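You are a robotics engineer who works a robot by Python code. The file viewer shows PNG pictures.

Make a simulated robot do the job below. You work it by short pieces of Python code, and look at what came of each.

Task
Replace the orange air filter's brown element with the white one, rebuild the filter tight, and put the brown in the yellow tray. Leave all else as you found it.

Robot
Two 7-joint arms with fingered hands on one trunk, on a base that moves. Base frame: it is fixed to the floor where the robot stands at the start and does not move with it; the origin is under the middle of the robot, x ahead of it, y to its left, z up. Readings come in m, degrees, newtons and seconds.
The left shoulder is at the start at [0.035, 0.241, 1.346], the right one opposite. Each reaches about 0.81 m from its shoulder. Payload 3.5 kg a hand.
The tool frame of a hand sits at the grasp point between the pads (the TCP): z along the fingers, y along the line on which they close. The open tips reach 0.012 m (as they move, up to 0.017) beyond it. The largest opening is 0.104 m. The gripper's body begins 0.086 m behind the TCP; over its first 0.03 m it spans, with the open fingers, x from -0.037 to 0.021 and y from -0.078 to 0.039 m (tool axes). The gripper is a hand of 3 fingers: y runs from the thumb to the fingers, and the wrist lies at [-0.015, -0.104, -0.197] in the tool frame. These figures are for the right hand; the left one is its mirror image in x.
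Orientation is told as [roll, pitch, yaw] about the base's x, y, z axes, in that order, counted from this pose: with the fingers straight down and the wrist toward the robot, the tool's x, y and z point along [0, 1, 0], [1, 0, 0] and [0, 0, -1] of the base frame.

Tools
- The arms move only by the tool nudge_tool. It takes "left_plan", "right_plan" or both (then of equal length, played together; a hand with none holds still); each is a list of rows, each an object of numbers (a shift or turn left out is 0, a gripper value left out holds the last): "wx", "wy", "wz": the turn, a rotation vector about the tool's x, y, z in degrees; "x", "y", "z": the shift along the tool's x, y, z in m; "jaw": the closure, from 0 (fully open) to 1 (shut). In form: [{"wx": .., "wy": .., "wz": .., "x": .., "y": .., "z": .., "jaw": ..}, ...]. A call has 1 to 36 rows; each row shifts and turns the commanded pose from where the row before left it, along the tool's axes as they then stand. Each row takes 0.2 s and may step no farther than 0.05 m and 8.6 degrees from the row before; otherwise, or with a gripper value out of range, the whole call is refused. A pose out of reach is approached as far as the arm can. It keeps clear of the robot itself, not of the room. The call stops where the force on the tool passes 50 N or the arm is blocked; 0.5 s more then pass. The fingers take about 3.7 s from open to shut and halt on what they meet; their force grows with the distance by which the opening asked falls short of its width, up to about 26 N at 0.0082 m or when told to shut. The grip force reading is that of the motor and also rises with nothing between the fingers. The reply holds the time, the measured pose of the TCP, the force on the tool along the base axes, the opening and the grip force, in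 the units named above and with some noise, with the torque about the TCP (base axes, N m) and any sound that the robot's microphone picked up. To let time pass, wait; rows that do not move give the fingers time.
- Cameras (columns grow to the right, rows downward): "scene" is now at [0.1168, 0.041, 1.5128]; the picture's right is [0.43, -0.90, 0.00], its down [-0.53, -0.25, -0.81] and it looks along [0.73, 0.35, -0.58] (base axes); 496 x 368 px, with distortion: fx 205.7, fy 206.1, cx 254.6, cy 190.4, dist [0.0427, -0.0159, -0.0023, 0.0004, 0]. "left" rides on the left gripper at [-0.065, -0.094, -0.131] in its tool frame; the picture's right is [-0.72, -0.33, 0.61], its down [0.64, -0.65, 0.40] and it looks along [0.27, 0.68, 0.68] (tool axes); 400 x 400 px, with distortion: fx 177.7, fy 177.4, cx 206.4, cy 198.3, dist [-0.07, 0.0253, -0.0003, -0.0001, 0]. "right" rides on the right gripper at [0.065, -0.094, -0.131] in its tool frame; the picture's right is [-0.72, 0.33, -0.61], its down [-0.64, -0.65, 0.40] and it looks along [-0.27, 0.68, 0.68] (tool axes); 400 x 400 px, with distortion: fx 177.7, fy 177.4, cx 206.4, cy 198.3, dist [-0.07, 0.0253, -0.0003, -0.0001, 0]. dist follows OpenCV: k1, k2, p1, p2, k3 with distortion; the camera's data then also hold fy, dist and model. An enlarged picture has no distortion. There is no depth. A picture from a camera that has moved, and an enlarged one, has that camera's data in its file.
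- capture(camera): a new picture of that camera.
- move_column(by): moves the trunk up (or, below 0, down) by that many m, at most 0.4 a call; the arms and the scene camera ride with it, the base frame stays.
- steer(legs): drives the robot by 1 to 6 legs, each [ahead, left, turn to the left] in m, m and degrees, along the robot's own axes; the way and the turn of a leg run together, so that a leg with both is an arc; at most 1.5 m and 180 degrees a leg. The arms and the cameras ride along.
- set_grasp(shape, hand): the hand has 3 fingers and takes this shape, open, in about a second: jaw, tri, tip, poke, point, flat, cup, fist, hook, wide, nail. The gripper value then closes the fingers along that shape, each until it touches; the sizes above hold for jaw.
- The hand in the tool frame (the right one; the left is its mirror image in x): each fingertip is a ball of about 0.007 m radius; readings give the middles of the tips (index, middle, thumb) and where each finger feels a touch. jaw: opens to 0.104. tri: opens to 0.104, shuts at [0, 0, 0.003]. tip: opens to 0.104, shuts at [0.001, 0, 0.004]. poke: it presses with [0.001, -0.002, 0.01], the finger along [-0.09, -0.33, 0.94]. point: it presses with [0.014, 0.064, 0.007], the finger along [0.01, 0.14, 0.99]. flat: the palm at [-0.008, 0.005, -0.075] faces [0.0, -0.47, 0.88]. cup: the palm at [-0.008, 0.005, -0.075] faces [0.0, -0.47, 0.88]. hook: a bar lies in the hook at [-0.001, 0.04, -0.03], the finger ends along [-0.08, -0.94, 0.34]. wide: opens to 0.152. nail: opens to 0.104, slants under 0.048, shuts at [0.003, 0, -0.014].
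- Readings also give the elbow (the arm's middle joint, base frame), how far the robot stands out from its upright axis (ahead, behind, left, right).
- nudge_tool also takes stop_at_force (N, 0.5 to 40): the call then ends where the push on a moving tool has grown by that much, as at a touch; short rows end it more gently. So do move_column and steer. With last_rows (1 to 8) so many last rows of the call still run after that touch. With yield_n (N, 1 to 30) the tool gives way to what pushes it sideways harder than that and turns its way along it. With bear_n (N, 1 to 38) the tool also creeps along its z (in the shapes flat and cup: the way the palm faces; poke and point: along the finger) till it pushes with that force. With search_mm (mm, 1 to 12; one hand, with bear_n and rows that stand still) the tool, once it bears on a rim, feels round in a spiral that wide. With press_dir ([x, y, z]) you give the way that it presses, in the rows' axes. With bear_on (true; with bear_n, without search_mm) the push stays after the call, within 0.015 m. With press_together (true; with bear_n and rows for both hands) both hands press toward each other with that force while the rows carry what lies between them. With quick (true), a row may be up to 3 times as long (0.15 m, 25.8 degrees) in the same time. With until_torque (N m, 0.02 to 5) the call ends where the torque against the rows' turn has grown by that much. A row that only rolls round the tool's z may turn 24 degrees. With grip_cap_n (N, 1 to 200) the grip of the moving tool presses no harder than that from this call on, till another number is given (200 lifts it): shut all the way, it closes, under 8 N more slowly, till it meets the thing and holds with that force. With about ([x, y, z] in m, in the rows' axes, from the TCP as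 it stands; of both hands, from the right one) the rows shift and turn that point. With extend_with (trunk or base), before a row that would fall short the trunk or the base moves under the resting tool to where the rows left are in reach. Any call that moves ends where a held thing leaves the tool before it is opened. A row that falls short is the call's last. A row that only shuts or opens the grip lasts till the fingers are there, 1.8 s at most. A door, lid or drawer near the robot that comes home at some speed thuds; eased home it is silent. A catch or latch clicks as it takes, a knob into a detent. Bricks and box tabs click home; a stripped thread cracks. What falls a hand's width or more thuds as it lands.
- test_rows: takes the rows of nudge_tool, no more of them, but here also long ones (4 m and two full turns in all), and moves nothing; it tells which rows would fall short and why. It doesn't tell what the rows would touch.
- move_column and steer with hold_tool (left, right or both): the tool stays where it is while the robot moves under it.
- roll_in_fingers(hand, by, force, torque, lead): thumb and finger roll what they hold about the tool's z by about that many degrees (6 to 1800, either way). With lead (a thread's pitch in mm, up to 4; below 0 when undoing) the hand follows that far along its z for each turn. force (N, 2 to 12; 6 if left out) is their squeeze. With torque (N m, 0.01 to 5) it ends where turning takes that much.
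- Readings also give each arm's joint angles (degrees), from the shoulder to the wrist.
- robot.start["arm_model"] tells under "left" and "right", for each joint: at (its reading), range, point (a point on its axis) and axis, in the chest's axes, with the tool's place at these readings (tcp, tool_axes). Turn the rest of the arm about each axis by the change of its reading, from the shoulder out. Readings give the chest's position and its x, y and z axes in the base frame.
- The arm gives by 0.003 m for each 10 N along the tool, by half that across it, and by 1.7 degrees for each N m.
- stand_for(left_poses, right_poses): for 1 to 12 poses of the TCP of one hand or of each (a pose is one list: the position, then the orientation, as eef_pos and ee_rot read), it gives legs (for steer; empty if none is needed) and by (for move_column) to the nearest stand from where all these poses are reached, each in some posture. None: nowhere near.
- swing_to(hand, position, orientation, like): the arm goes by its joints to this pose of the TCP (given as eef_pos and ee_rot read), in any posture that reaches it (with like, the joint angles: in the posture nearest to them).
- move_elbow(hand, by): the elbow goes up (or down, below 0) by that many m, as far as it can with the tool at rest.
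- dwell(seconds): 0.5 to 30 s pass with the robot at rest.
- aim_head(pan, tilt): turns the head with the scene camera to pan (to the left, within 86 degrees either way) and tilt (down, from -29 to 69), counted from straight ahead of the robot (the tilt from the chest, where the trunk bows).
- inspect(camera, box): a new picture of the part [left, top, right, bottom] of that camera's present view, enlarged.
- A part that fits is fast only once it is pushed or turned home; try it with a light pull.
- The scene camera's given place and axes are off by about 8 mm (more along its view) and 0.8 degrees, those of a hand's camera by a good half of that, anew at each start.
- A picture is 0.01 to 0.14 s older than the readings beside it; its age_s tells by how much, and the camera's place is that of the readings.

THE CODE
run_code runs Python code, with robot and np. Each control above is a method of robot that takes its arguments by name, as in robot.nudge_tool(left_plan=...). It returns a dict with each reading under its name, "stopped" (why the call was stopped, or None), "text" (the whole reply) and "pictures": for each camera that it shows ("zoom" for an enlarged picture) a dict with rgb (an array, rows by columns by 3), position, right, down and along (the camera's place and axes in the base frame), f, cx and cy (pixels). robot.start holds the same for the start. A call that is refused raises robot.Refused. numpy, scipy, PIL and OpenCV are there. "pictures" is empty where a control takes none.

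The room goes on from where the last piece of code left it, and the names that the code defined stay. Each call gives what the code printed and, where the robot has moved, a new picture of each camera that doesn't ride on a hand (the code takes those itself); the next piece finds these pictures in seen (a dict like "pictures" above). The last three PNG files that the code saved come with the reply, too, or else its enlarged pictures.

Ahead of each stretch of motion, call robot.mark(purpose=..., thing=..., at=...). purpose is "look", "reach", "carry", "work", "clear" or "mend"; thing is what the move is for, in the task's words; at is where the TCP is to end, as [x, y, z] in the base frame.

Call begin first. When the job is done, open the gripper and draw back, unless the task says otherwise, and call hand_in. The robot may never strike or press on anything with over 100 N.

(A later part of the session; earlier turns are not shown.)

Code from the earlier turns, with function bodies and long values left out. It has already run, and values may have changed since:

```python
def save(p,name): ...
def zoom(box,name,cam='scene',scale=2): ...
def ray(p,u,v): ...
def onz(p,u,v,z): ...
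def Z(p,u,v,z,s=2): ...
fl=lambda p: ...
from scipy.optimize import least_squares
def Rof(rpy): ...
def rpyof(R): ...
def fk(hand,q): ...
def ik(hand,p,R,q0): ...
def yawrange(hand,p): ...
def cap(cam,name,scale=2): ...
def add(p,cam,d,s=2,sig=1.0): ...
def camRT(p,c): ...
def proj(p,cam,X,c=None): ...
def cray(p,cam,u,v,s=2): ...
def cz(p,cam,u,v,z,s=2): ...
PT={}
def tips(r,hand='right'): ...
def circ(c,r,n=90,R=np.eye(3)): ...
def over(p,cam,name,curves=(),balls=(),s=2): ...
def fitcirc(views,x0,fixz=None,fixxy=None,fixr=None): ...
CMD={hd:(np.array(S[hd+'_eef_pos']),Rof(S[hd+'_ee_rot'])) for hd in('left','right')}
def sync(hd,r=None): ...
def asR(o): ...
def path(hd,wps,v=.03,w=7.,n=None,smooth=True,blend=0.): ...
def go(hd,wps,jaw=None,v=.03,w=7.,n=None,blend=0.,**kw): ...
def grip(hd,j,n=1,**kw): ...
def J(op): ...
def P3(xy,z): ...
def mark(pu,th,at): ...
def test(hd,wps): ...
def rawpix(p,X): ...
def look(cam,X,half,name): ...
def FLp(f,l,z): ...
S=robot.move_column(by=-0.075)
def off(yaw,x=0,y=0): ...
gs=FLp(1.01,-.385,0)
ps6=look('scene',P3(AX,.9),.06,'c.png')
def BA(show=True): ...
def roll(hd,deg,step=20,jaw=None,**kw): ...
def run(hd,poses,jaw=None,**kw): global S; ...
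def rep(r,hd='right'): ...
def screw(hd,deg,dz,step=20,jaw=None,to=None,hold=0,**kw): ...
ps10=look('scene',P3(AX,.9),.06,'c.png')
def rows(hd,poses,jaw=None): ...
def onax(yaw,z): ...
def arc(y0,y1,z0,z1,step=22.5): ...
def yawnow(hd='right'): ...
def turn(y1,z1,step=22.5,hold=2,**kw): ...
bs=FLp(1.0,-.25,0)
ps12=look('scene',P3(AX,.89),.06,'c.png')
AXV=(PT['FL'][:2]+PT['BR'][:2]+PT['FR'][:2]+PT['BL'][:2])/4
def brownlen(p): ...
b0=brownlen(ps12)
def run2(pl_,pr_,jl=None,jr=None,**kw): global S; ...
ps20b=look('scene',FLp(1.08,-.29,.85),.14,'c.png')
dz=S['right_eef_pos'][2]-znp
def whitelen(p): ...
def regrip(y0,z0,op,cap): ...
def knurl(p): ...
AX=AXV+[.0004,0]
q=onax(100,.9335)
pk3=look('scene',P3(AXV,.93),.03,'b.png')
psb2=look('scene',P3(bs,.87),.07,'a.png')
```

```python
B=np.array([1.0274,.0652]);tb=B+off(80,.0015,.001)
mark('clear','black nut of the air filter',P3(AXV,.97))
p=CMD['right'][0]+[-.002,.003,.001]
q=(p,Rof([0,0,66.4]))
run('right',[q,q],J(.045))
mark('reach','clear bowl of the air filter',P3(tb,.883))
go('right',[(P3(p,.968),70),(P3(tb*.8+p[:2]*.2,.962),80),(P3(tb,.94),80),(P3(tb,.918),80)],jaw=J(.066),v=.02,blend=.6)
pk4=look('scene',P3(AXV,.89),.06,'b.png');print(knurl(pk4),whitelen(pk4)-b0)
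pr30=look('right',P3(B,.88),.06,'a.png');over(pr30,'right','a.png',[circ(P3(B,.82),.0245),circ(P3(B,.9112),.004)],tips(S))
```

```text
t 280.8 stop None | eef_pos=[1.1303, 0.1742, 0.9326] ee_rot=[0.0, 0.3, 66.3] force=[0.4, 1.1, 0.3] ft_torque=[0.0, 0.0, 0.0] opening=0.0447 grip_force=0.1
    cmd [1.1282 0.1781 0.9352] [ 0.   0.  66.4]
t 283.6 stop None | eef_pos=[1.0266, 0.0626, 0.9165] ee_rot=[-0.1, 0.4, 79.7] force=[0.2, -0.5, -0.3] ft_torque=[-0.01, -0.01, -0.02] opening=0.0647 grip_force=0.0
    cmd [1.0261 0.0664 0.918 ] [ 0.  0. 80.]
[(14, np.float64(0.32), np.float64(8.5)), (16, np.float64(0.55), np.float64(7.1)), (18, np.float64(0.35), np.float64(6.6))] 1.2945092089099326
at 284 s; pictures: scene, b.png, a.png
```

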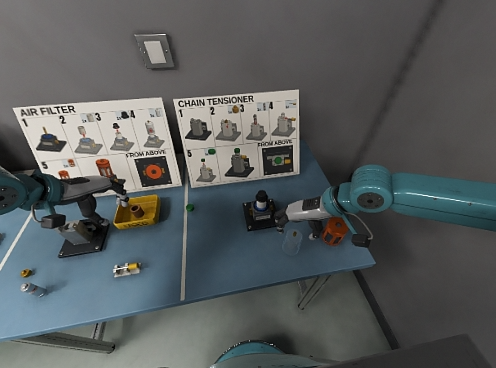

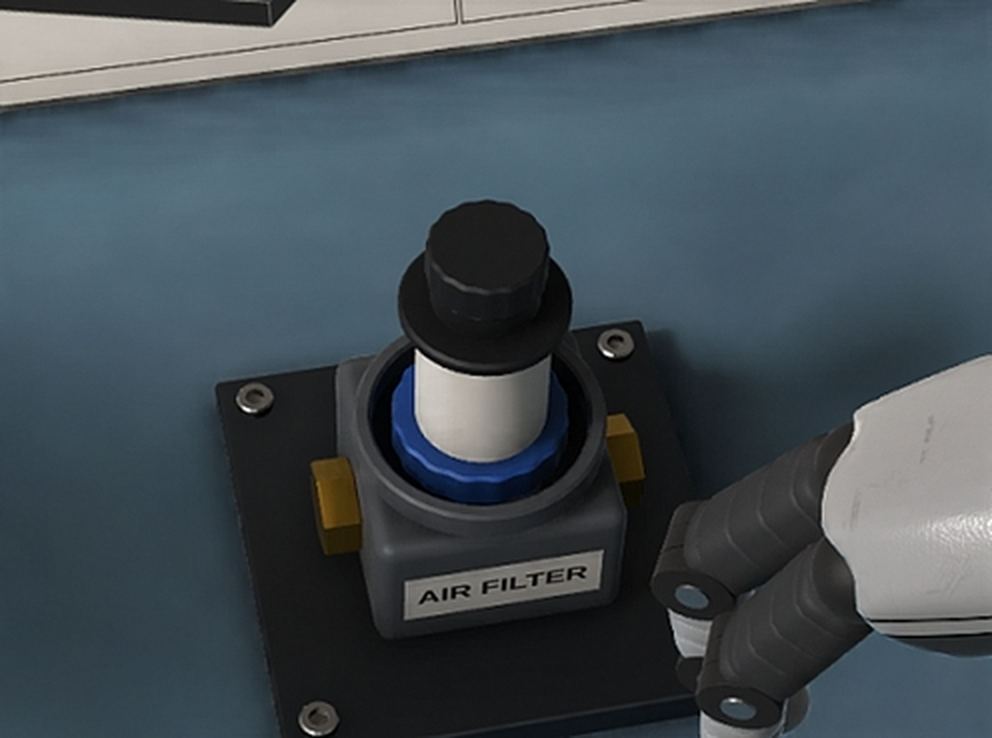

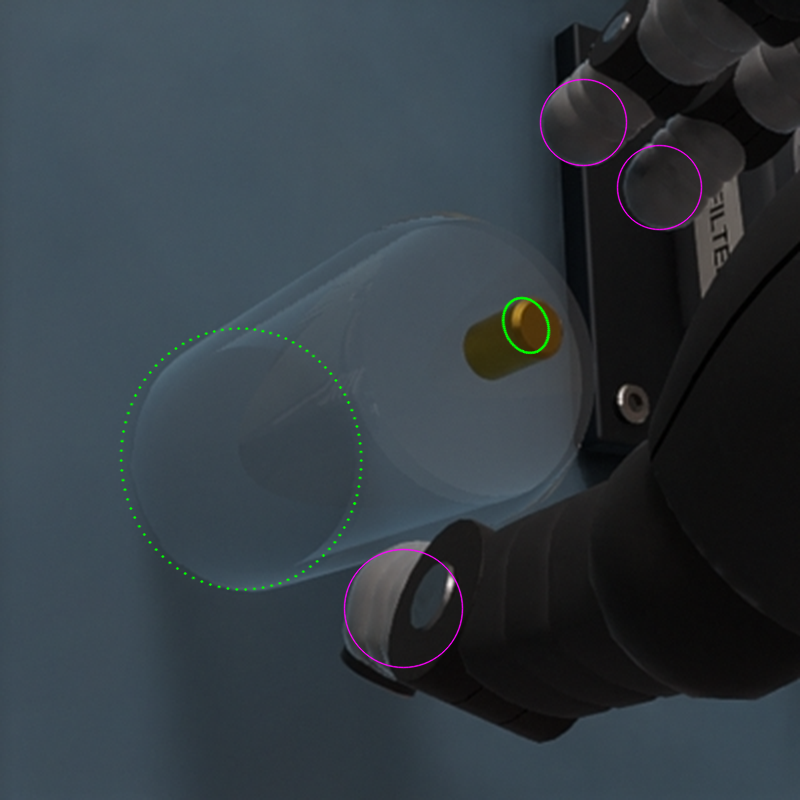

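```python
from scipy.ndimage import map_coordinates,gaussian_filter
def reg(pa,pb,box):
    A=gaussian_filter(pa['rgb'].astype(float)[...,2],.8);Bm=gaussian_filter(pb['rgb'].astype(float)[...,2],.8)
    l,t,r,b=[int(x/2) for x in box];yy,xx=np.mgrid[t:b,l:r]
    f=lambda x:(map_coordinates(Bm,[yy+x[1],xx+x[0]],order=3)*x[2]+x[3]-A[t:b,l:r]).ravel()
    return least_squares(f,[0,0,1,0],diff_step=None).x[:2]
print(ps12['position'],pk4['position'],ps12['f'],pk4['f'],ps12['cy'],pk4['cy'])
for i in range(3):
    pk4=look('scene',P3(AXV,.89),.06,'b.png')
    print([reg(ps12,pk4,b).round(2) for b in([440,190,540,230],[390,255,430,330],[230,375,285,425],[595,325,640,365],[400,545,610,625],[420,510,560,545])])
```

```text
[0.7413 0.144  1.4143] [0.7409 0.1438 1.4166] 1435.3 1439.4 107.0 103.3
[array([-0.89, -0.83]), array([-0.73, -0.74]), array([-0.71, -1.2 ]), array([-0.71, -1.11]), array([-0.73, -0.71]), array([-0.59, -0.73])]
[array([-0.89, -0.84]), array([-0.73, -0.75]), array([-0.71, -1.2 ]), array([-0.72, -1.11]), array([-0.73, -0.71]), array([-0.61, -0.75])]
[array([-0.89, -0.84]), array([-0.73, -0.75]), array([-0.71, -1.2 ]), array([-0.71, -1.11]), array([-0.73, -0.71]), array([-0.61, -0.75])]
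at 284 s; pictures: b.png
```

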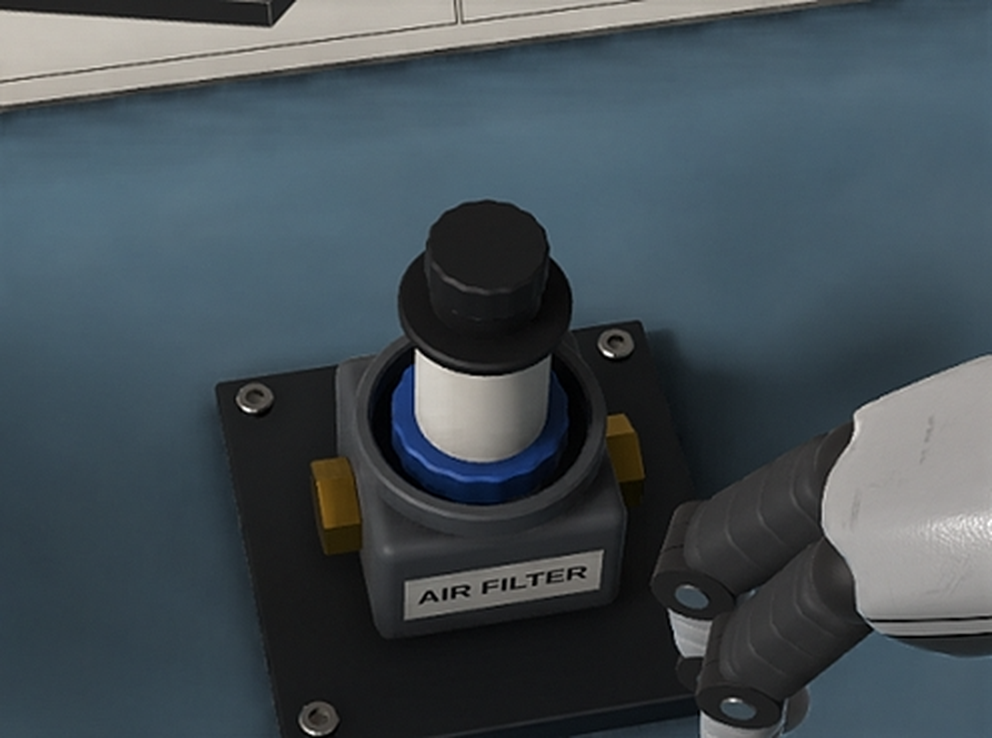

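```python
CMD['right']=(np.array([1.0262,.0627,.9161]),Rof([-.05,.35,79.8]))
go('right',[(P3(tb,.905),80),(P3(tb,.8833),80)],v=.011)
grip('right',1,grip_cap_n=14);zbp=S['right_eef_pos'][2]
if .034<S['right_opening']<.048:
    mark('carry','clear bowl of the air filter',P3(AXV,.938))
    t=AXV+off(110,.0015,.0008)
    go('right',[(P3(tb,.96),84),(P3(tb*.8+t*.2,1.016),93),(P3(t,1.018),110),(P3(t,1.006),110)],v=.024,blend=.6)
def bowlview():
    global pr31,ps31,dz
    pr31=look('right',P3(AXV,S['right_eef_pos'][2]-.035),.075,'a.png');ps31=look('scene',P3(AXV,S['right_eef_pos'][2]-.05),.06,'b.png')
    dz=S['right_eef_pos'][2]-zbp
    cv=[circ(P3(AXV,.82+dz),.0243,40),circ(P3(AXV,.9112+dz),.004,16),circ(P3(AXV,.8752),.0255,40)]
    over(pr31,'right','a.png',cv);over(ps31,'scene','b.png',cv);print('rim z',.82+dz)
bowlview()
```

```text
t 284.9 stop None | eef_pos=[1.0268, 0.067, 0.8833] ee_rot=[0.0, 0.0, 79.8] force=[0.1, -0.3, -0.1] ft_torque=[0.0, -0.01, 0.0] opening=0.0647 grip_force=0.1
    cmd [1.0261 0.0664 0.8833] [ 0.  0. 80.]
t 286.5 stop None | eef_pos=[1.0269, 0.067, 0.8833] ee_rot=[0.0, -0.1, 79.7] force=[0.4, 0.6, 0.1] ft_torque=[-0.01, 0.01, -0.01] opening=0.0414 grip_force=14.0
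    ['right_mean force: [-0.13, 0.28, 0.1]', 'right_touch: [[0.0056, 0.0228, 0.0041], [-0.0097, 0.0231, 0.0041], [0.0003, -0.0241, 0.0031]]']
    cmd [1.0261 0.0664 0.8833] [ 0.  0. 80.]
t 289.6 stop None | eef_pos=[1.1321, 0.1676, 1.0074] ee_rot=[0.0, 0.4, 109.9] force=[0.3, 0.0, -0.6] ft_torque=[0.0, 0.01, 0.0] opening=0.0405 grip_force=13.9
    ['right_touch: [[0.0053, 0.0233, 0.0038], [-0.0095, 0.0234, 0.0037], [-0.001, -0.0239, 0.0029]]']
    cmd [1.1321 0.1668 1.006 ] [  0.   0. 110.]
rim z 0.9441
at 290 s; pictures: scene, a.png, b.png
```

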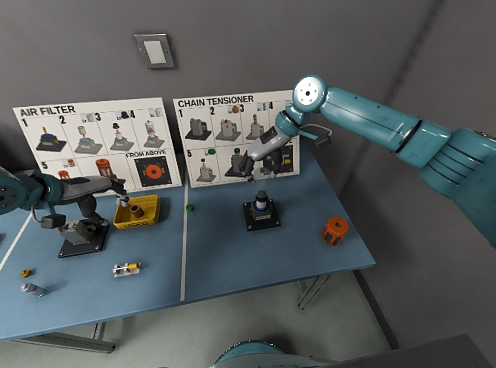

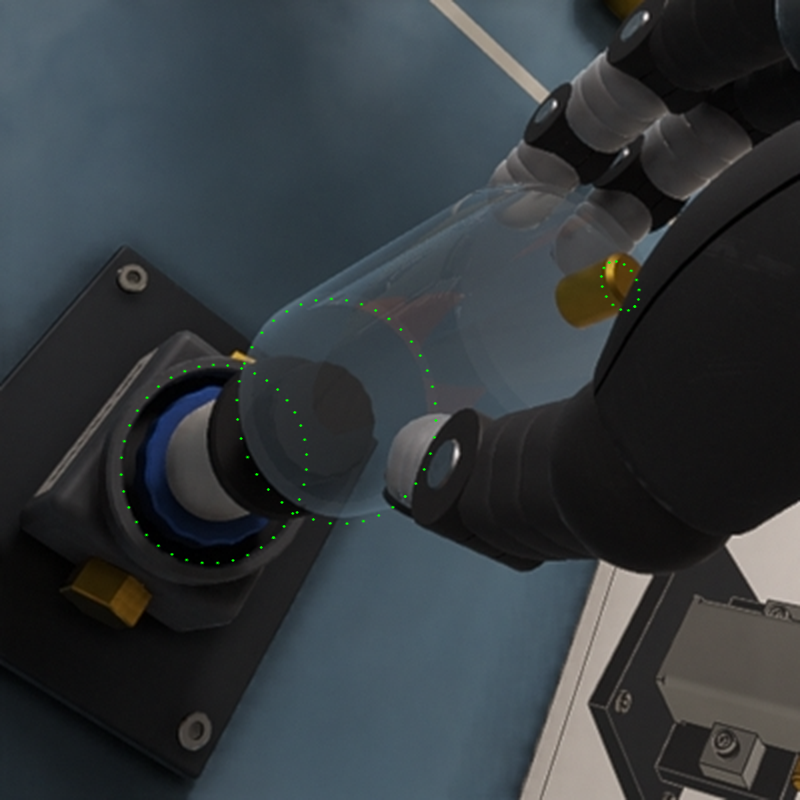

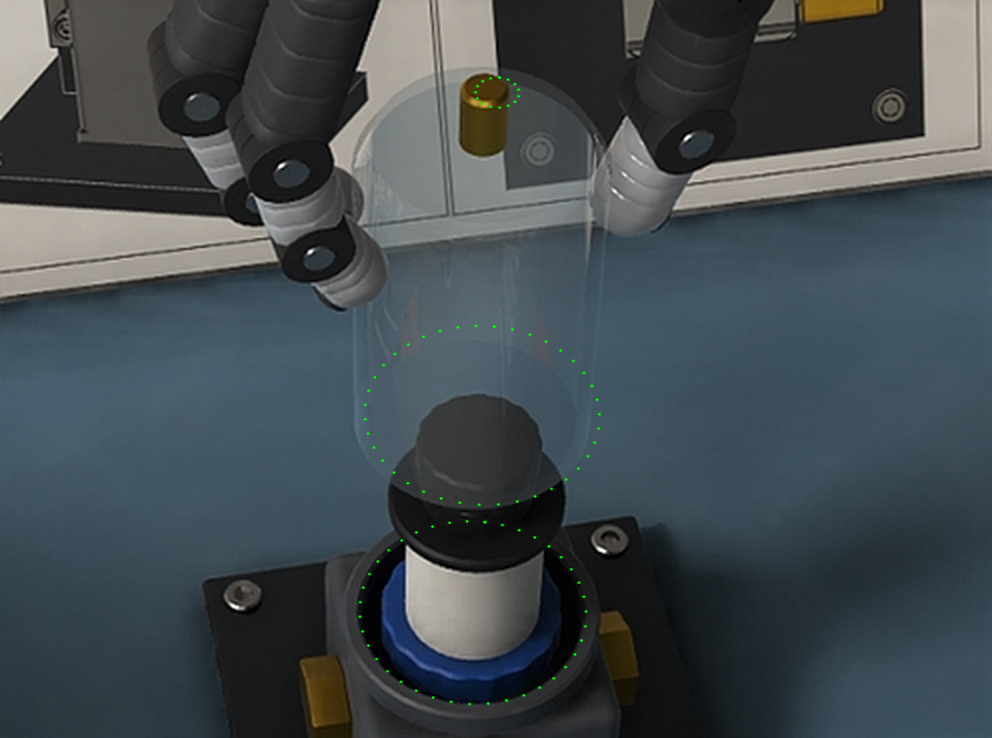

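```python
CMD['right']=(CMD['right'][0]+[.0003,.0008,.0004],CMD['right'][1])
TOFF=[.0015,-.0002];AX=np.array([1.1337,.1662])
print(onax(110,1)[0]-CMD['right'][0])
a=[onax(110,1.003),onax(112,.997)]+arc(112,150,.997,.955,6.5)+[onax(150,.950),onax(150,.946)]
run('right',a,stop_at_force=6)
bowlview()
```

```text
[-0.     -0.0021 -0.0064]
t 292.4 stop None | eef_pos=[1.1338, 0.1643, 0.9464] ee_rot=[0.0, 0.5, 150.0] force=[0.2, 0.0, -1.5] ft_torque=[-0.02, 0.01, 0.01] opening=0.0405 grip_force=14.2
    ['right_touch: [[0.005, 0.0235, 0.0032], [-0.0101, 0.0234, 0.0043], [-0.0013, -0.024, 0.0023]]']
    cmd [1.1331 0.1648 0.946 ] [  0.   0. 150.]
rim z 0.8831
at 292 s; pictures: scene, a.png, b.png
```

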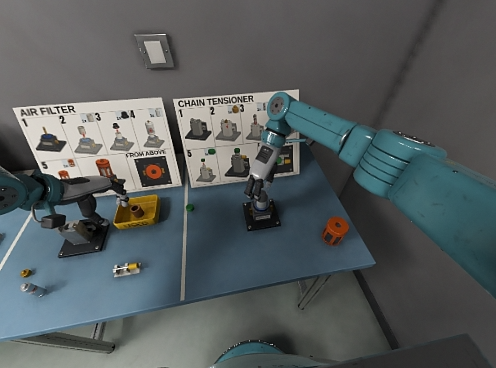

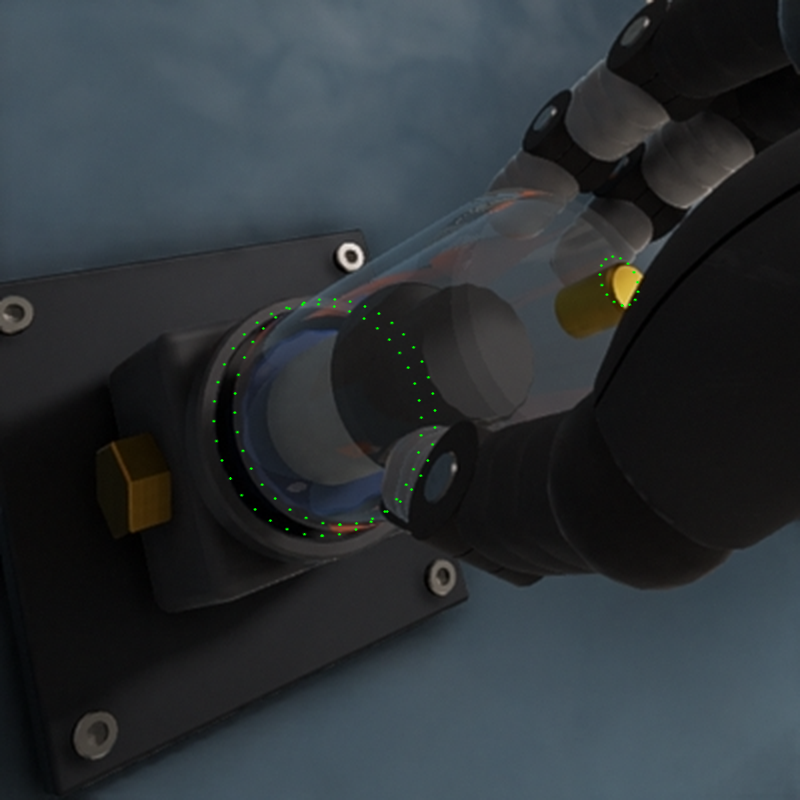

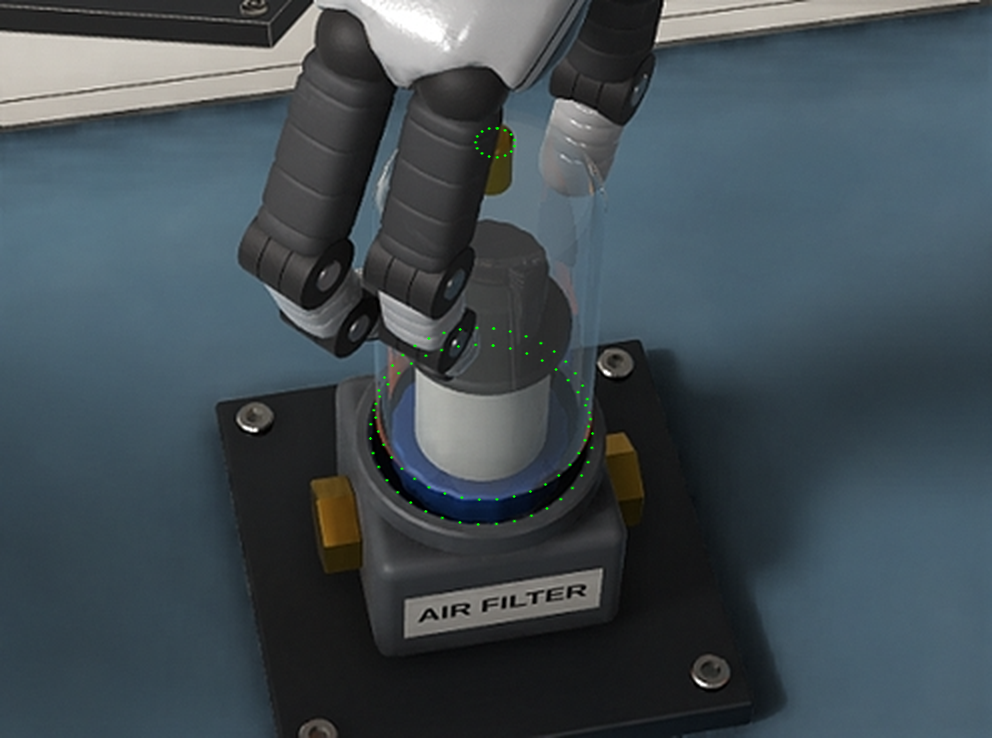

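```python
AX=AX+[-.0003,0]
go('right',[(onax(150,.931)[0],150)],v=.0025,stop_at_force=4)
zc=S['right_eef_pos'][2]
def brassz(p):
    g=p['rgb'].astype(float);c=proj(p,'scene',P3(AXV,.95));u,v=int(c[0]),int(c[1])
    sub=g[v-8:v+30,u:u+4];m=np.clip((sub[...,0]-sub[...,2]-5)/35,0,1).mean(1)
    vb=v-8+m.sum()-.5
    cc=proj(p,'scene',PT['BL']);l,t=int(cc[0])-13,int(cc[1])-12;w=np.clip(g[t:t+25,l:l+27,0]-55,0,30)
    vb-=t+(w.sum(1)@np.arange(25))/w.sum()-cc[1]
    zs=np.linspace(.93,.97,200);return np.interp(-vb,-proj(p,'scene',np.c_[np.tile(AXV+[-.0042,0],(200,1)),zs])[:,1],zs)
bz0=brassz(ps6);ps32=look('scene',P3(AXV,.9),.06,'b.png');print(bz0,brassz(ps10)-bz0,brassz(ps32)-bz0)
if .9355<zc<.9395:
    mark('work','clear bowl of the air filter',P3(AX,.931))
    turn(-30,CMD['right'][0][2]-.002,step=15,until_torque=.25);tb_in=180
    pr32=look('right',P3(AXV,.91),.06,'a.png')
    if not S['stopped']:
        TOFF=[.001,0]
        regrip(150,.9365,.060,14)
        ps32=look('scene',P3(AXV,.9),.06,'b.png');print(brassz(ps32)-bz0)
```

```text
t 294.4 stop stopped in row 7 (right hand): the force on the tool changed by as much as was asked; the commanded pose now lies on the row's line, as far along as the tool got | eef_pos=[1.1327, 0.1648, 0.9369] ee_rot=[0.0, 0.5, 150.0] force=[-1.1, -0.1, 0.2] ft_torque=[0.02, -0.02, -0.01] opening=0.0405 grip_force=14.0
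    ['right_touch: [[0.0058, 0.0224, 0.0039], [-0.0099, 0.0235, 0.004], [-0.0017, -0.0243, 0.0027]]']
    cmd [1.1329 0.1648 0.9369] [  0.   0. 150.]
0.9446708167722706 0.0017003895897728105 0.0068582821700476915
t 297.5 stop None | eef_pos=[1.1354, 0.1686, 0.9368] ee_rot=[0.5, -0.3, -30.3] force=[3.2, 3.9, 1.5] ft_torque=[0.02, -0.02, 0.03] opening=0.0402 grip_force=13.9
    ['right_mean force: [2.63, 2.11, 1.36]', 'right_touch: [[0.0056, 0.0223, 0.0043], [-0.01, 0.0234, 0.0041], [-0.0002, -0.0233, 0.0032]]']
    cmd [1.134  0.1676 0.9349] [  0.   0. -30.]
t 303.0 stop None | eef_pos=[1.1342, 0.1652, 0.9354] ee_rot=[0.0, 0.0, 149.7] force=[-0.4, 0.6, 0.6] ft_torque=[0.01, -0.04, -0.03] opening=0.0401 grip_force=14.0
    ['right_touch: [[0.0054, 0.0225, 0.0036], [-0.0091, 0.0228, 0.0035], [-0.0005, -0.024, 0.0031]]']
    cmd [1.1329 0.1653 0.9365] [  0.   0. 150.]
0.00594725594197143
at 303 s; pictures: scene, a.png, b.png
```

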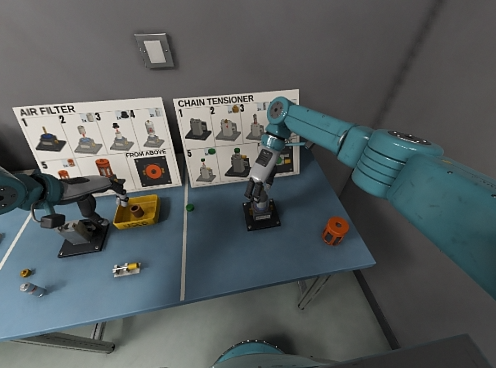

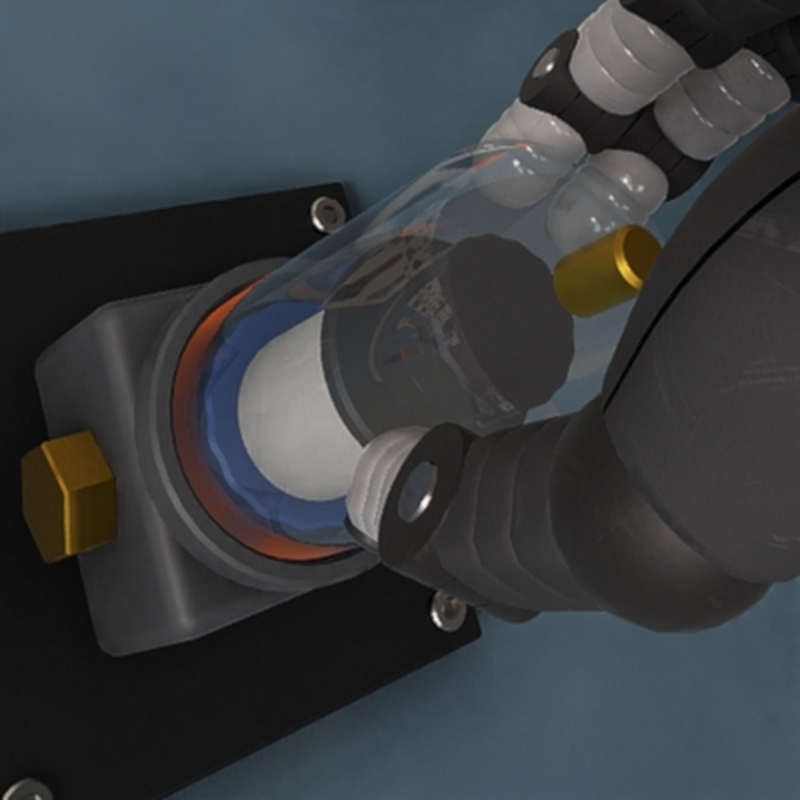

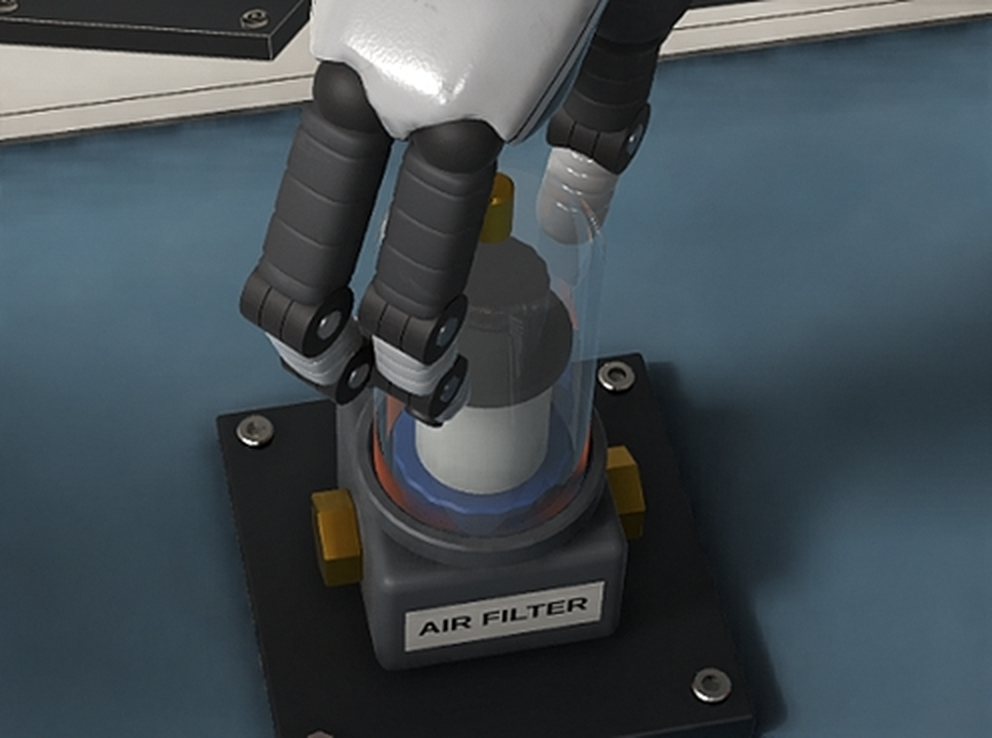

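```python
z=.9365
for k in range(4):
    turn(-30,z-.0014,until_torque=.25);tb_in+=180
    if S['stopped']:break
    z-=.001
    if k==0:AX=AX+[.0004,.0002]
    if k==3:TOFF=[.0005,0]
    regrip(150,z,.060,14 if k<3 else 22)
    ps32=look('scene',P3(AXV,.9),.06,'b.png');print(tb_in,'gap',brassz(ps32)-bz0)
    if S['stopped']:break
pr32=look('right',P3(AXV,.91),.06,'a.png')
```

```text
t 305.2 stop None | eef_pos=[1.1356, 0.1669, 0.9353] ee_rot=[0.2, -0.1, -30.4] force=[1.0, 1.8, -0.7] ft_torque=[-0.01, -0.02, 0.02] opening=0.0402 grip_force=13.8
    ['right_mean force: [1.34, -0.5, -0.26]', 'right_touch: [[0.0043, 0.023, 0.0045], [-0.0095, 0.0231, 0.0044], [0.0, -0.0256, 0.0033]]']
    cmd [1.1339 0.1671 0.9351] [  0.   0. -30.]
t 309.9 stop None | eef_pos=[1.1332, 0.1646, 0.934] ee_rot=[0.1, 0.0, 149.9] force=[-0.4, 1.5, 0.1] ft_torque=[0.03, 0.03, 0.03] opening=0.0395 grip_force=13.8
    ['right_touch: [[0.0046, 0.0229, 0.0041], [-0.009, 0.0226, 0.0035], [-0.0002, -0.0243, 0.0025]]']
    cmd [1.1333 0.1655 0.9355] [  0.   0. 150.]
360 gap 0.004469380560810587
t 312.4 stop None | eef_pos=[1.1353, 0.1666, 0.9336] ee_rot=[-0.1, 0.0, -30.0] force=[-0.3, 0.2, -0.2] ft_torque=[0.02, 0.01, 0.02] opening=0.0385 grip_force=13.7
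    ['right_mean force: [-0.16, -0.34, 0.04]', 'right_touch: [[0.0061, 0.0216, 0.0039], [-0.0092, 0.0222, 0.0046], [-0.0008, -0.0243, 0.0023]]']
    cmd [1.1343 0.1673 0.9341] [  0.   0. -30.]
t 317.3 stop None | eef_pos=[1.1335, 0.1649, 0.9348] ee_rot=[0.0, 0.0, 150.1] force=[0.3, -0.6, -0.2] ft_torque=[0.01, 0.03, 0.02] opening=0.0408 grip_force=13.7
    ['right_touch: [[0.0048, 0.0232, 0.0043], [-0.0094, 0.023, 0.0039], [-0.0001, -0.0243, 0.0034]]']
    cmd [1.1333 0.1655 0.9345] [  0.   0. 150.]
540 gap 0.0038636665360956
t 319.7 stop None | eef_pos=[1.1368, 0.1677, 0.9332] ee_rot=[0.2, 0.2, -30.0] force=[0.5, 1.2, 0.0] ft_torque=[0.03, 0.01, 0.05] opening=0.0401 grip_force=14.2
    ['right_mean force: [0.11, 0.63, 0.16]', 'right_touch: [[0.0048, 0.0229, 0.0037], [-0.0088, 0.023, 0.0034], [-0.0002, -0.0232, 0.003]]']
    cmd [1.1343 0.1673 0.9331] [  0.   0. -30.]
t 324.4 stop None | eef_pos=[1.1343, 0.1663, 0.9331] ee_rot=[-0.2, -0.1, 149.9] force=[-1.9, 0.2, -0.2] ft_torque=[0.0, 0.06, -0.01] opening=0.0407 grip_force=14.0
    ['right_touch: [[0.0057, 0.0246, 0.0046], [-0.0096, 0.023, 0.0044], [-0.0002, -0.0226, 0.0035]]']
    cmd [1.1333 0.1655 0.9335] [  0.   0. 150.]
720 gap 0.00266226863157204
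t 326.8 stop None | eef_pos=[1.136, 0.1664, 0.9323] ee_rot=[0.0, -0.4, -30.2] force=[-0.8, 0.5, 0.0] ft_torque=[0.01, -0.02, 0.01] opening=0.0393 grip_force=13.7
    ['right_mean force: [-1.01, 0.6, 0.26]', 'right_touch: [[0.0047, 0.022, 0.0042], [-0.009, 0.0223, 0.0037], [-0.0002, -0.0248, 0.0029]]']
    cmd [1.1343 0.1673 0.9321] [  0.   0. -30.]
t 331.8 stop None | eef_pos=[1.136, 0.1664, 0.9328] ee_rot=[0.0, 0.2, 150.0] force=[-2.3, 0.6, 0.1] ft_torque=[0.02, 0.03, -0.03] opening=0.0382 grip_force=22.1
    ['right_touch: [[0.0043, 0.024, 0.0045], [-0.0084, 0.0236, 0.0034], [-0.0004, -0.0228, 0.0034]]']
    cmd [1.1335 0.166  0.9325] [  0.   0. 150.]
900 gap 0.0014920593187630615
at 332 s; pictures: scene, b.png, a.png
```

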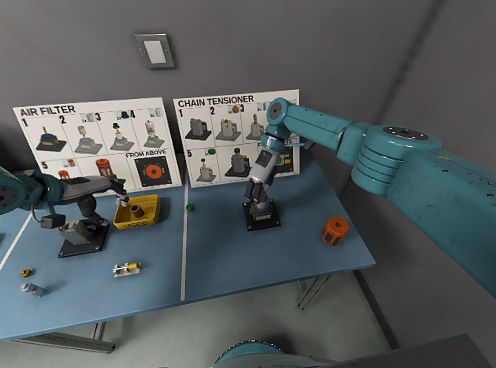

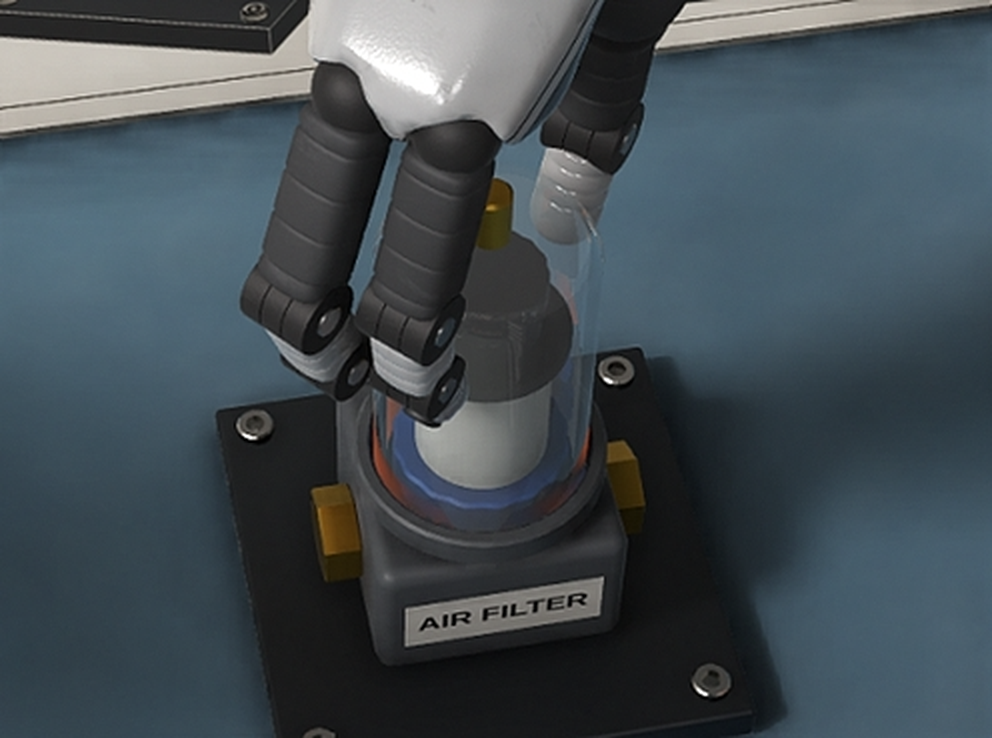

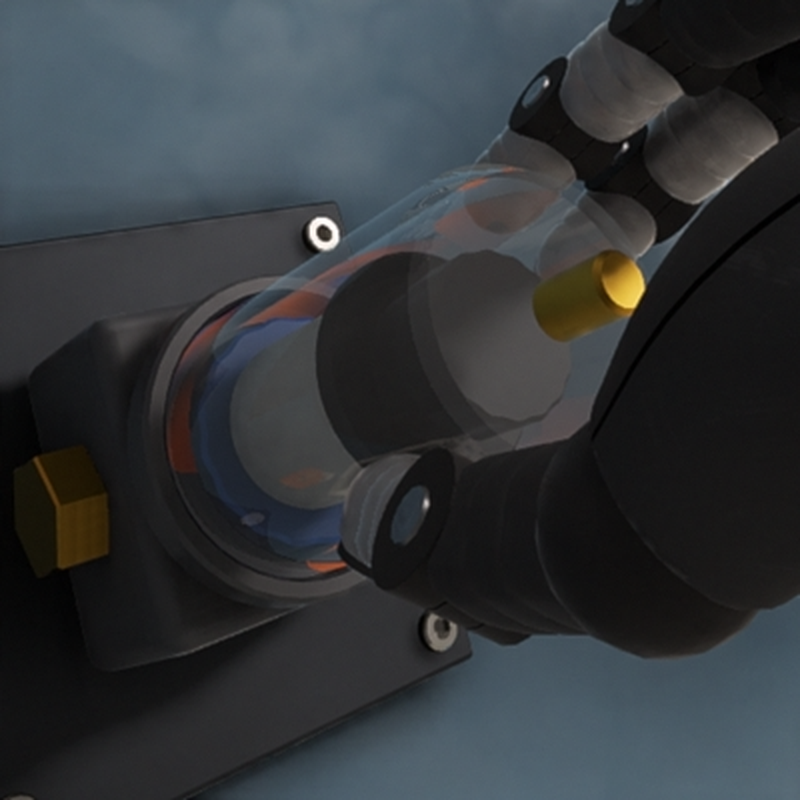

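```python
a=arc(150,42,.9325,.9319,18)+arc(42,-36,.9319,.9314,6)
run('right',a+[a[-1]]*2,1,until_torque=.45,grip_cap_n=26)
print(S['right_fingertips'],[l for l in S['text'].split('\n') if 'allow' in l])
pr33=look('right',P3(AXV,.91),.06,'a.png')
```

```text
t 337.1 stop None | eef_pos=[1.1356, 0.1677, 0.932] ee_rot=[-0.1, -0.1, -35.4] force=[-2.4, 0.3, 0.7] ft_torque=[-0.02, -0.02, 0.31] opening=0.0346 grip_force=26.3
    ['right_mean force: [-0.88, 0.85, -0.02]', 'right_touch: [[0.0061, 0.0223, 0.0044], [-0.0095, 0.0219, 0.0036], [-0.0022, -0.0251, 0.0041]]']
    cmd [1.1341 0.1668 0.9314] [  0.   0. -36.]
[[0.0076, 0.0253, 0.0045], [-0.0108, 0.0266, 0.0043], [-0.0019, -0.0289, 0.0026]] ["right joints allow a turn about the tool's z of: [70.0, -190.0]"]
at 337 s; pictures: scene, a.png
```

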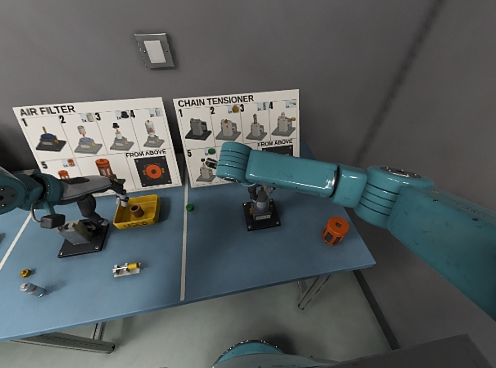

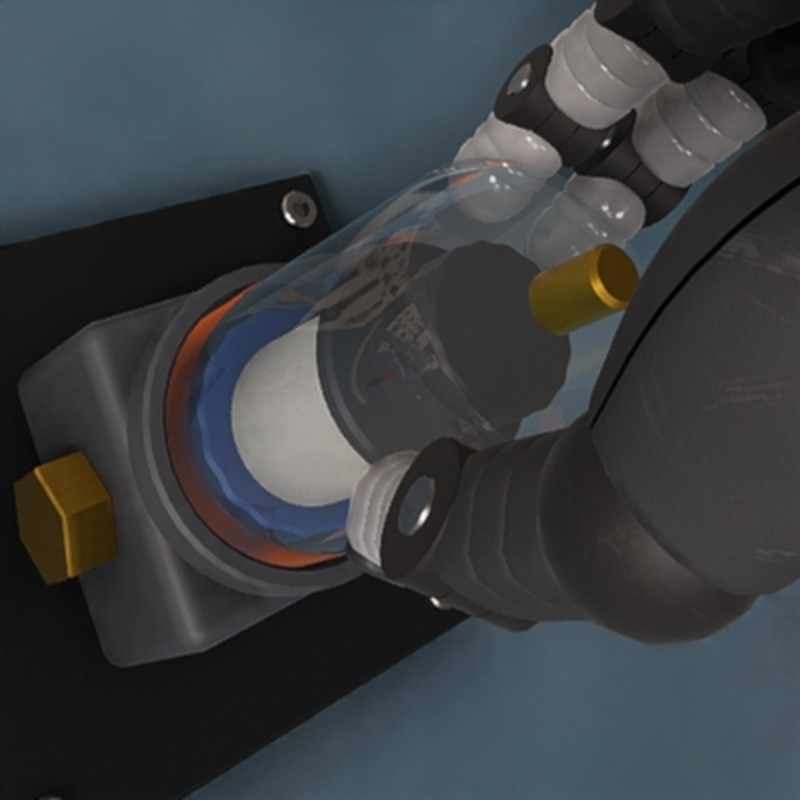

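```python
turn(-48,.9314,step=2,until_torque=.28)
print(S['right_fingertips'])
pr33=look('right',P3(AXV,.91),.06,'a.png');ps33=look('scene',P3(AXV,.9),.06,'b.png')
```

```text
t 338.7 stop stopped in row 6 (right hand): the torque grew by the amount asked; the commanded pose is now the measured one | eef_pos=[1.1355, 0.1677, 0.9319] ee_rot=[0.0, 0.1, -41.5] force=[-0.5, 0.0, -0.6] ft_torque=[0.06, 0.06, 0.59] opening=0.0346 grip_force=26.1
    ['right_touch: [[0.0063, 0.024, 0.0037], [-0.0103, 0.0221, 0.0039], [-0.0019, -0.0234, 0.0033]]']
    cmd [1.1355 0.1677 0.9319] [ -0.    0.1 -41.5]
[[0.0076, 0.0253, 0.0045], [-0.012, 0.0265, 0.004], [-0.0019, -0.0289, 0.0026]]
at 339 s; pictures: scene, a.png, b.png
```

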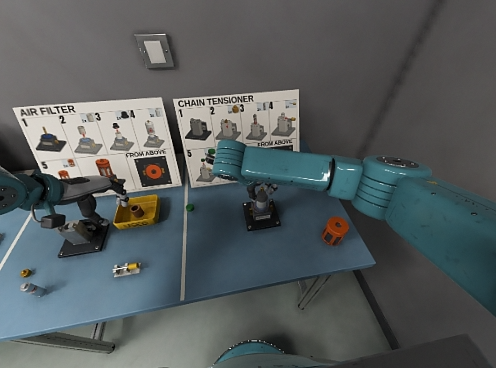

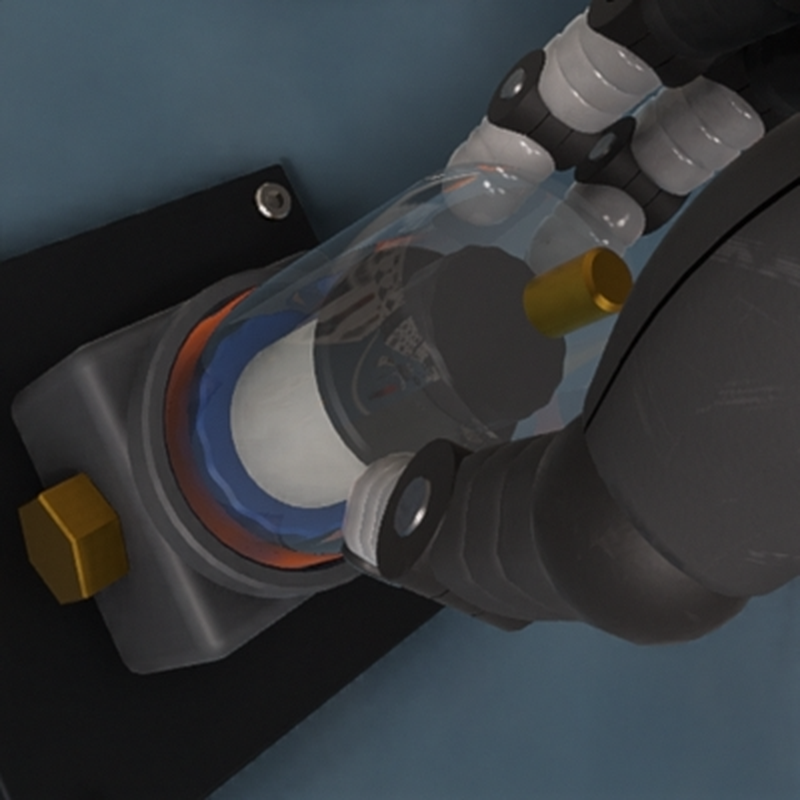

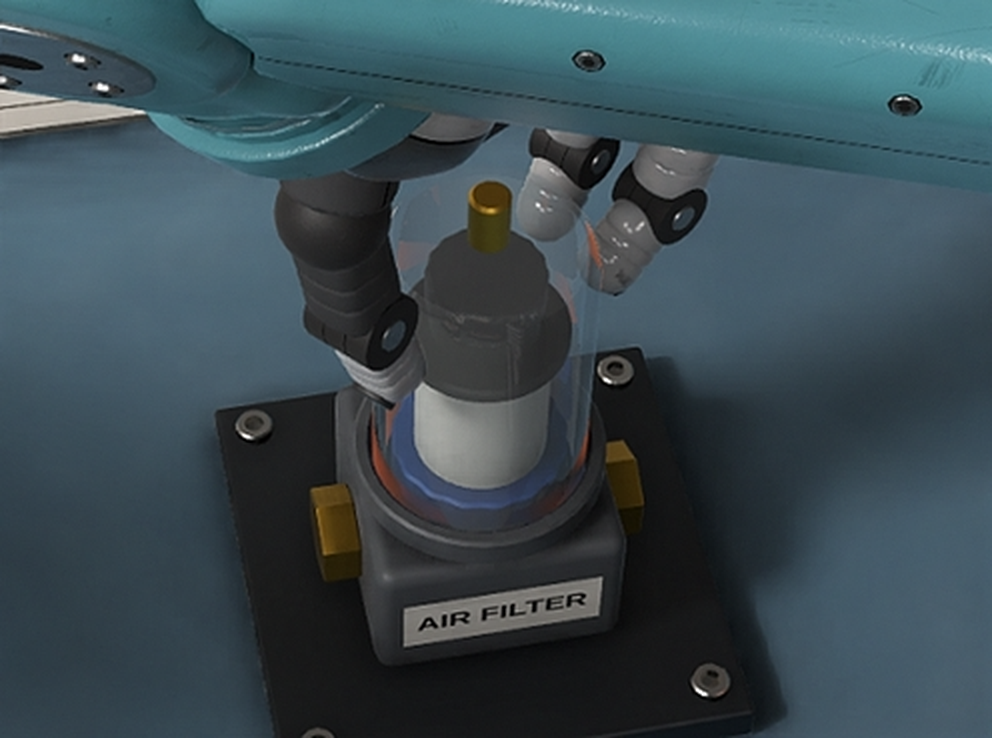

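```python
screw('right',-4,0,step=1,hold=2,until_torque=.16)
print(S['right_fingertips'])
ps33=look('scene',P3(AXV,.9),.06,'b.png');print(brassz(ps33)-bz0)
fg=fitcirc([(ps20b,'scene',[(765,425),(835,364),(941,455),(865,512)])],[1.08,-.06,.891,.028],fixz=.8915);print(fg)
psg=look('scene',P3(gs,.87),.07,'a.png');over(psg,'scene','a.png',[circ(fg[0][:3],.0285),circ(P3(fg[0],.82),.0285)])
```

```text
t 339.7 stop stopped in row 3 (right hand): the torque grew by the amount asked; the commanded pose is now the measured one | eef_pos=[1.1355, 0.1677, 0.9317] ee_rot=[0.1, 0.1, -41.8] force=[-2.2, -1.4, 0.3] ft_torque=[0.04, 0.06, 0.72] opening=0.0351 grip_force=26.1
    ['right_touch: [[0.0053, 0.023, 0.0038], [-0.0107, 0.0221, 0.0037], [-0.0006, -0.025, 0.0032]]']
    cmd [1.1355 0.1677 0.9317] [  0.1   0.1 -41.8]
[[0.0076, 0.0253, 0.0045], [-0.012, 0.0265, 0.004], [-0.0007, -0.0287, 0.0035]]
0.000248294135498317
(array([ 1.0805, -0.0599,  0.8915,  0.0287]), np.float64(0.01043418312607694))
at 340 s; pictures: scene, b.png, a.png
```

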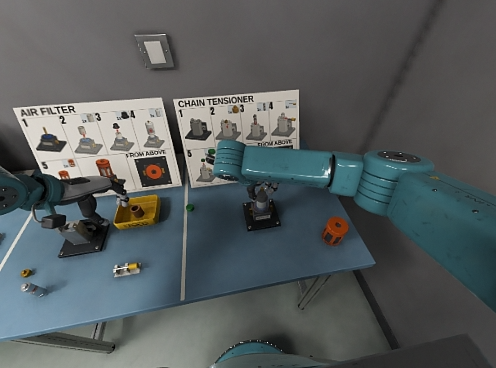

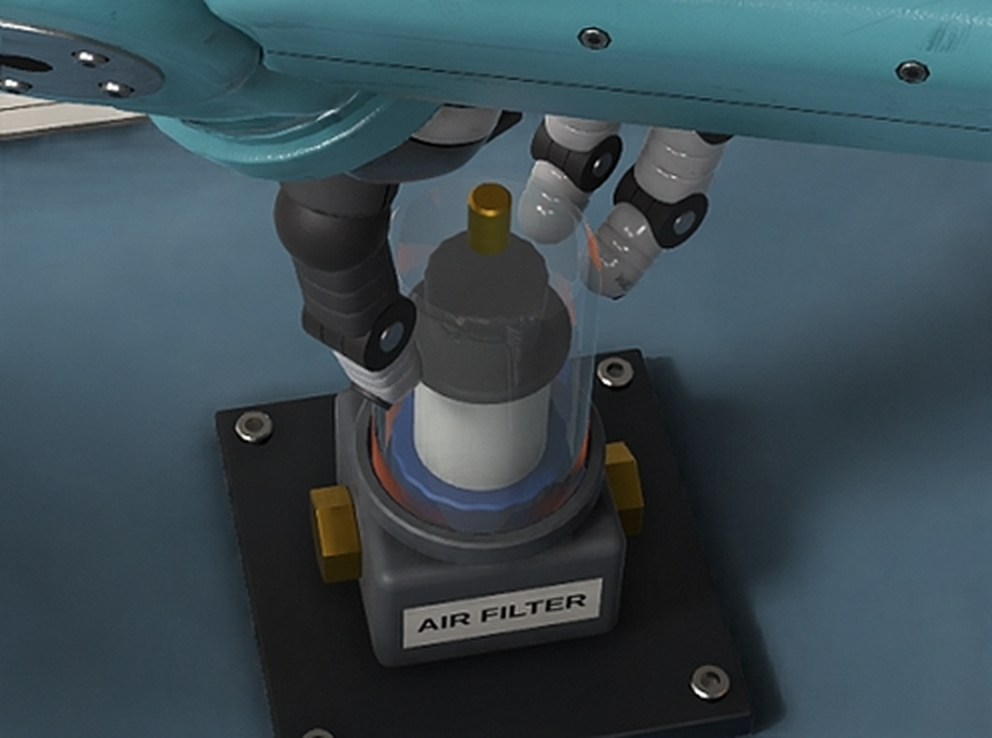

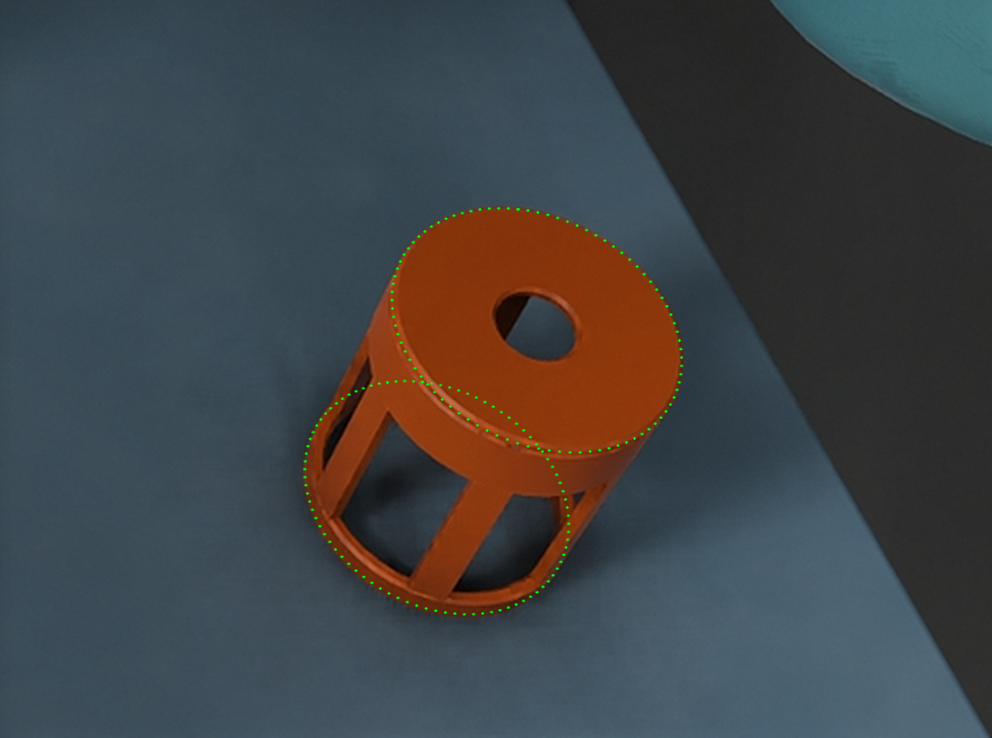

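```python
Gd=fg[0][:2];tg=Gd+off(80,.0012,.0005)
mark('clear','clear bowl of the air filter',P3(AXV,.99))
grip('right',J(.072))
CMD['right']=((CMD['right'][0]+np.array(S['right_eef_pos']))/2,Rof(S['right_ee_rot']))
mark('reach','orange guard of the air filter',P3(tg,.8865))
p=CMD['right'][0]
go('right',[(P3(p,.992),-20),(P3(tg*.7+p[:2]*.3,.98),45),(P3(tg,.94),72),(P3(tg,.912),80)],v=.025,w=8.2,blend=.7)
pr34=look('right',P3(Gd,.87),.06,'a.png');over(pr34,'right','a.png',[circ(P3(Gd,.82),.0285),circ(P3(Gd,.8915),.0285)],tips(S))
```

```text
t 341.1 stop None | eef_pos=[1.1357, 0.1678, 0.9317] ee_rot=[0.2, 0.1, -43.1] force=[-0.6, 0.5, 0.3] ft_torque=[0.01, -0.02, -0.02] opening=0.073 grip_force=0.0
    ['right_mean force: [-0.03, -0.26, 0.02]']
    cmd [1.1355 0.1677 0.9317] [  0.1   0.1 -41.8]
t 345.0 stop None | eef_pos=[1.0806, -0.0595, 0.912] ee_rot=[-0.1, -0.2, 80.0] force=[0.0, 0.2, 0.4] ft_torque=[-0.02, 0.02, 0.01] opening=0.0731 grip_force=0.0
    cmd [ 1.0794 -0.0592  0.912 ] [ 0.  0. 80.]
at 345 s; pictures: scene, a.png
```

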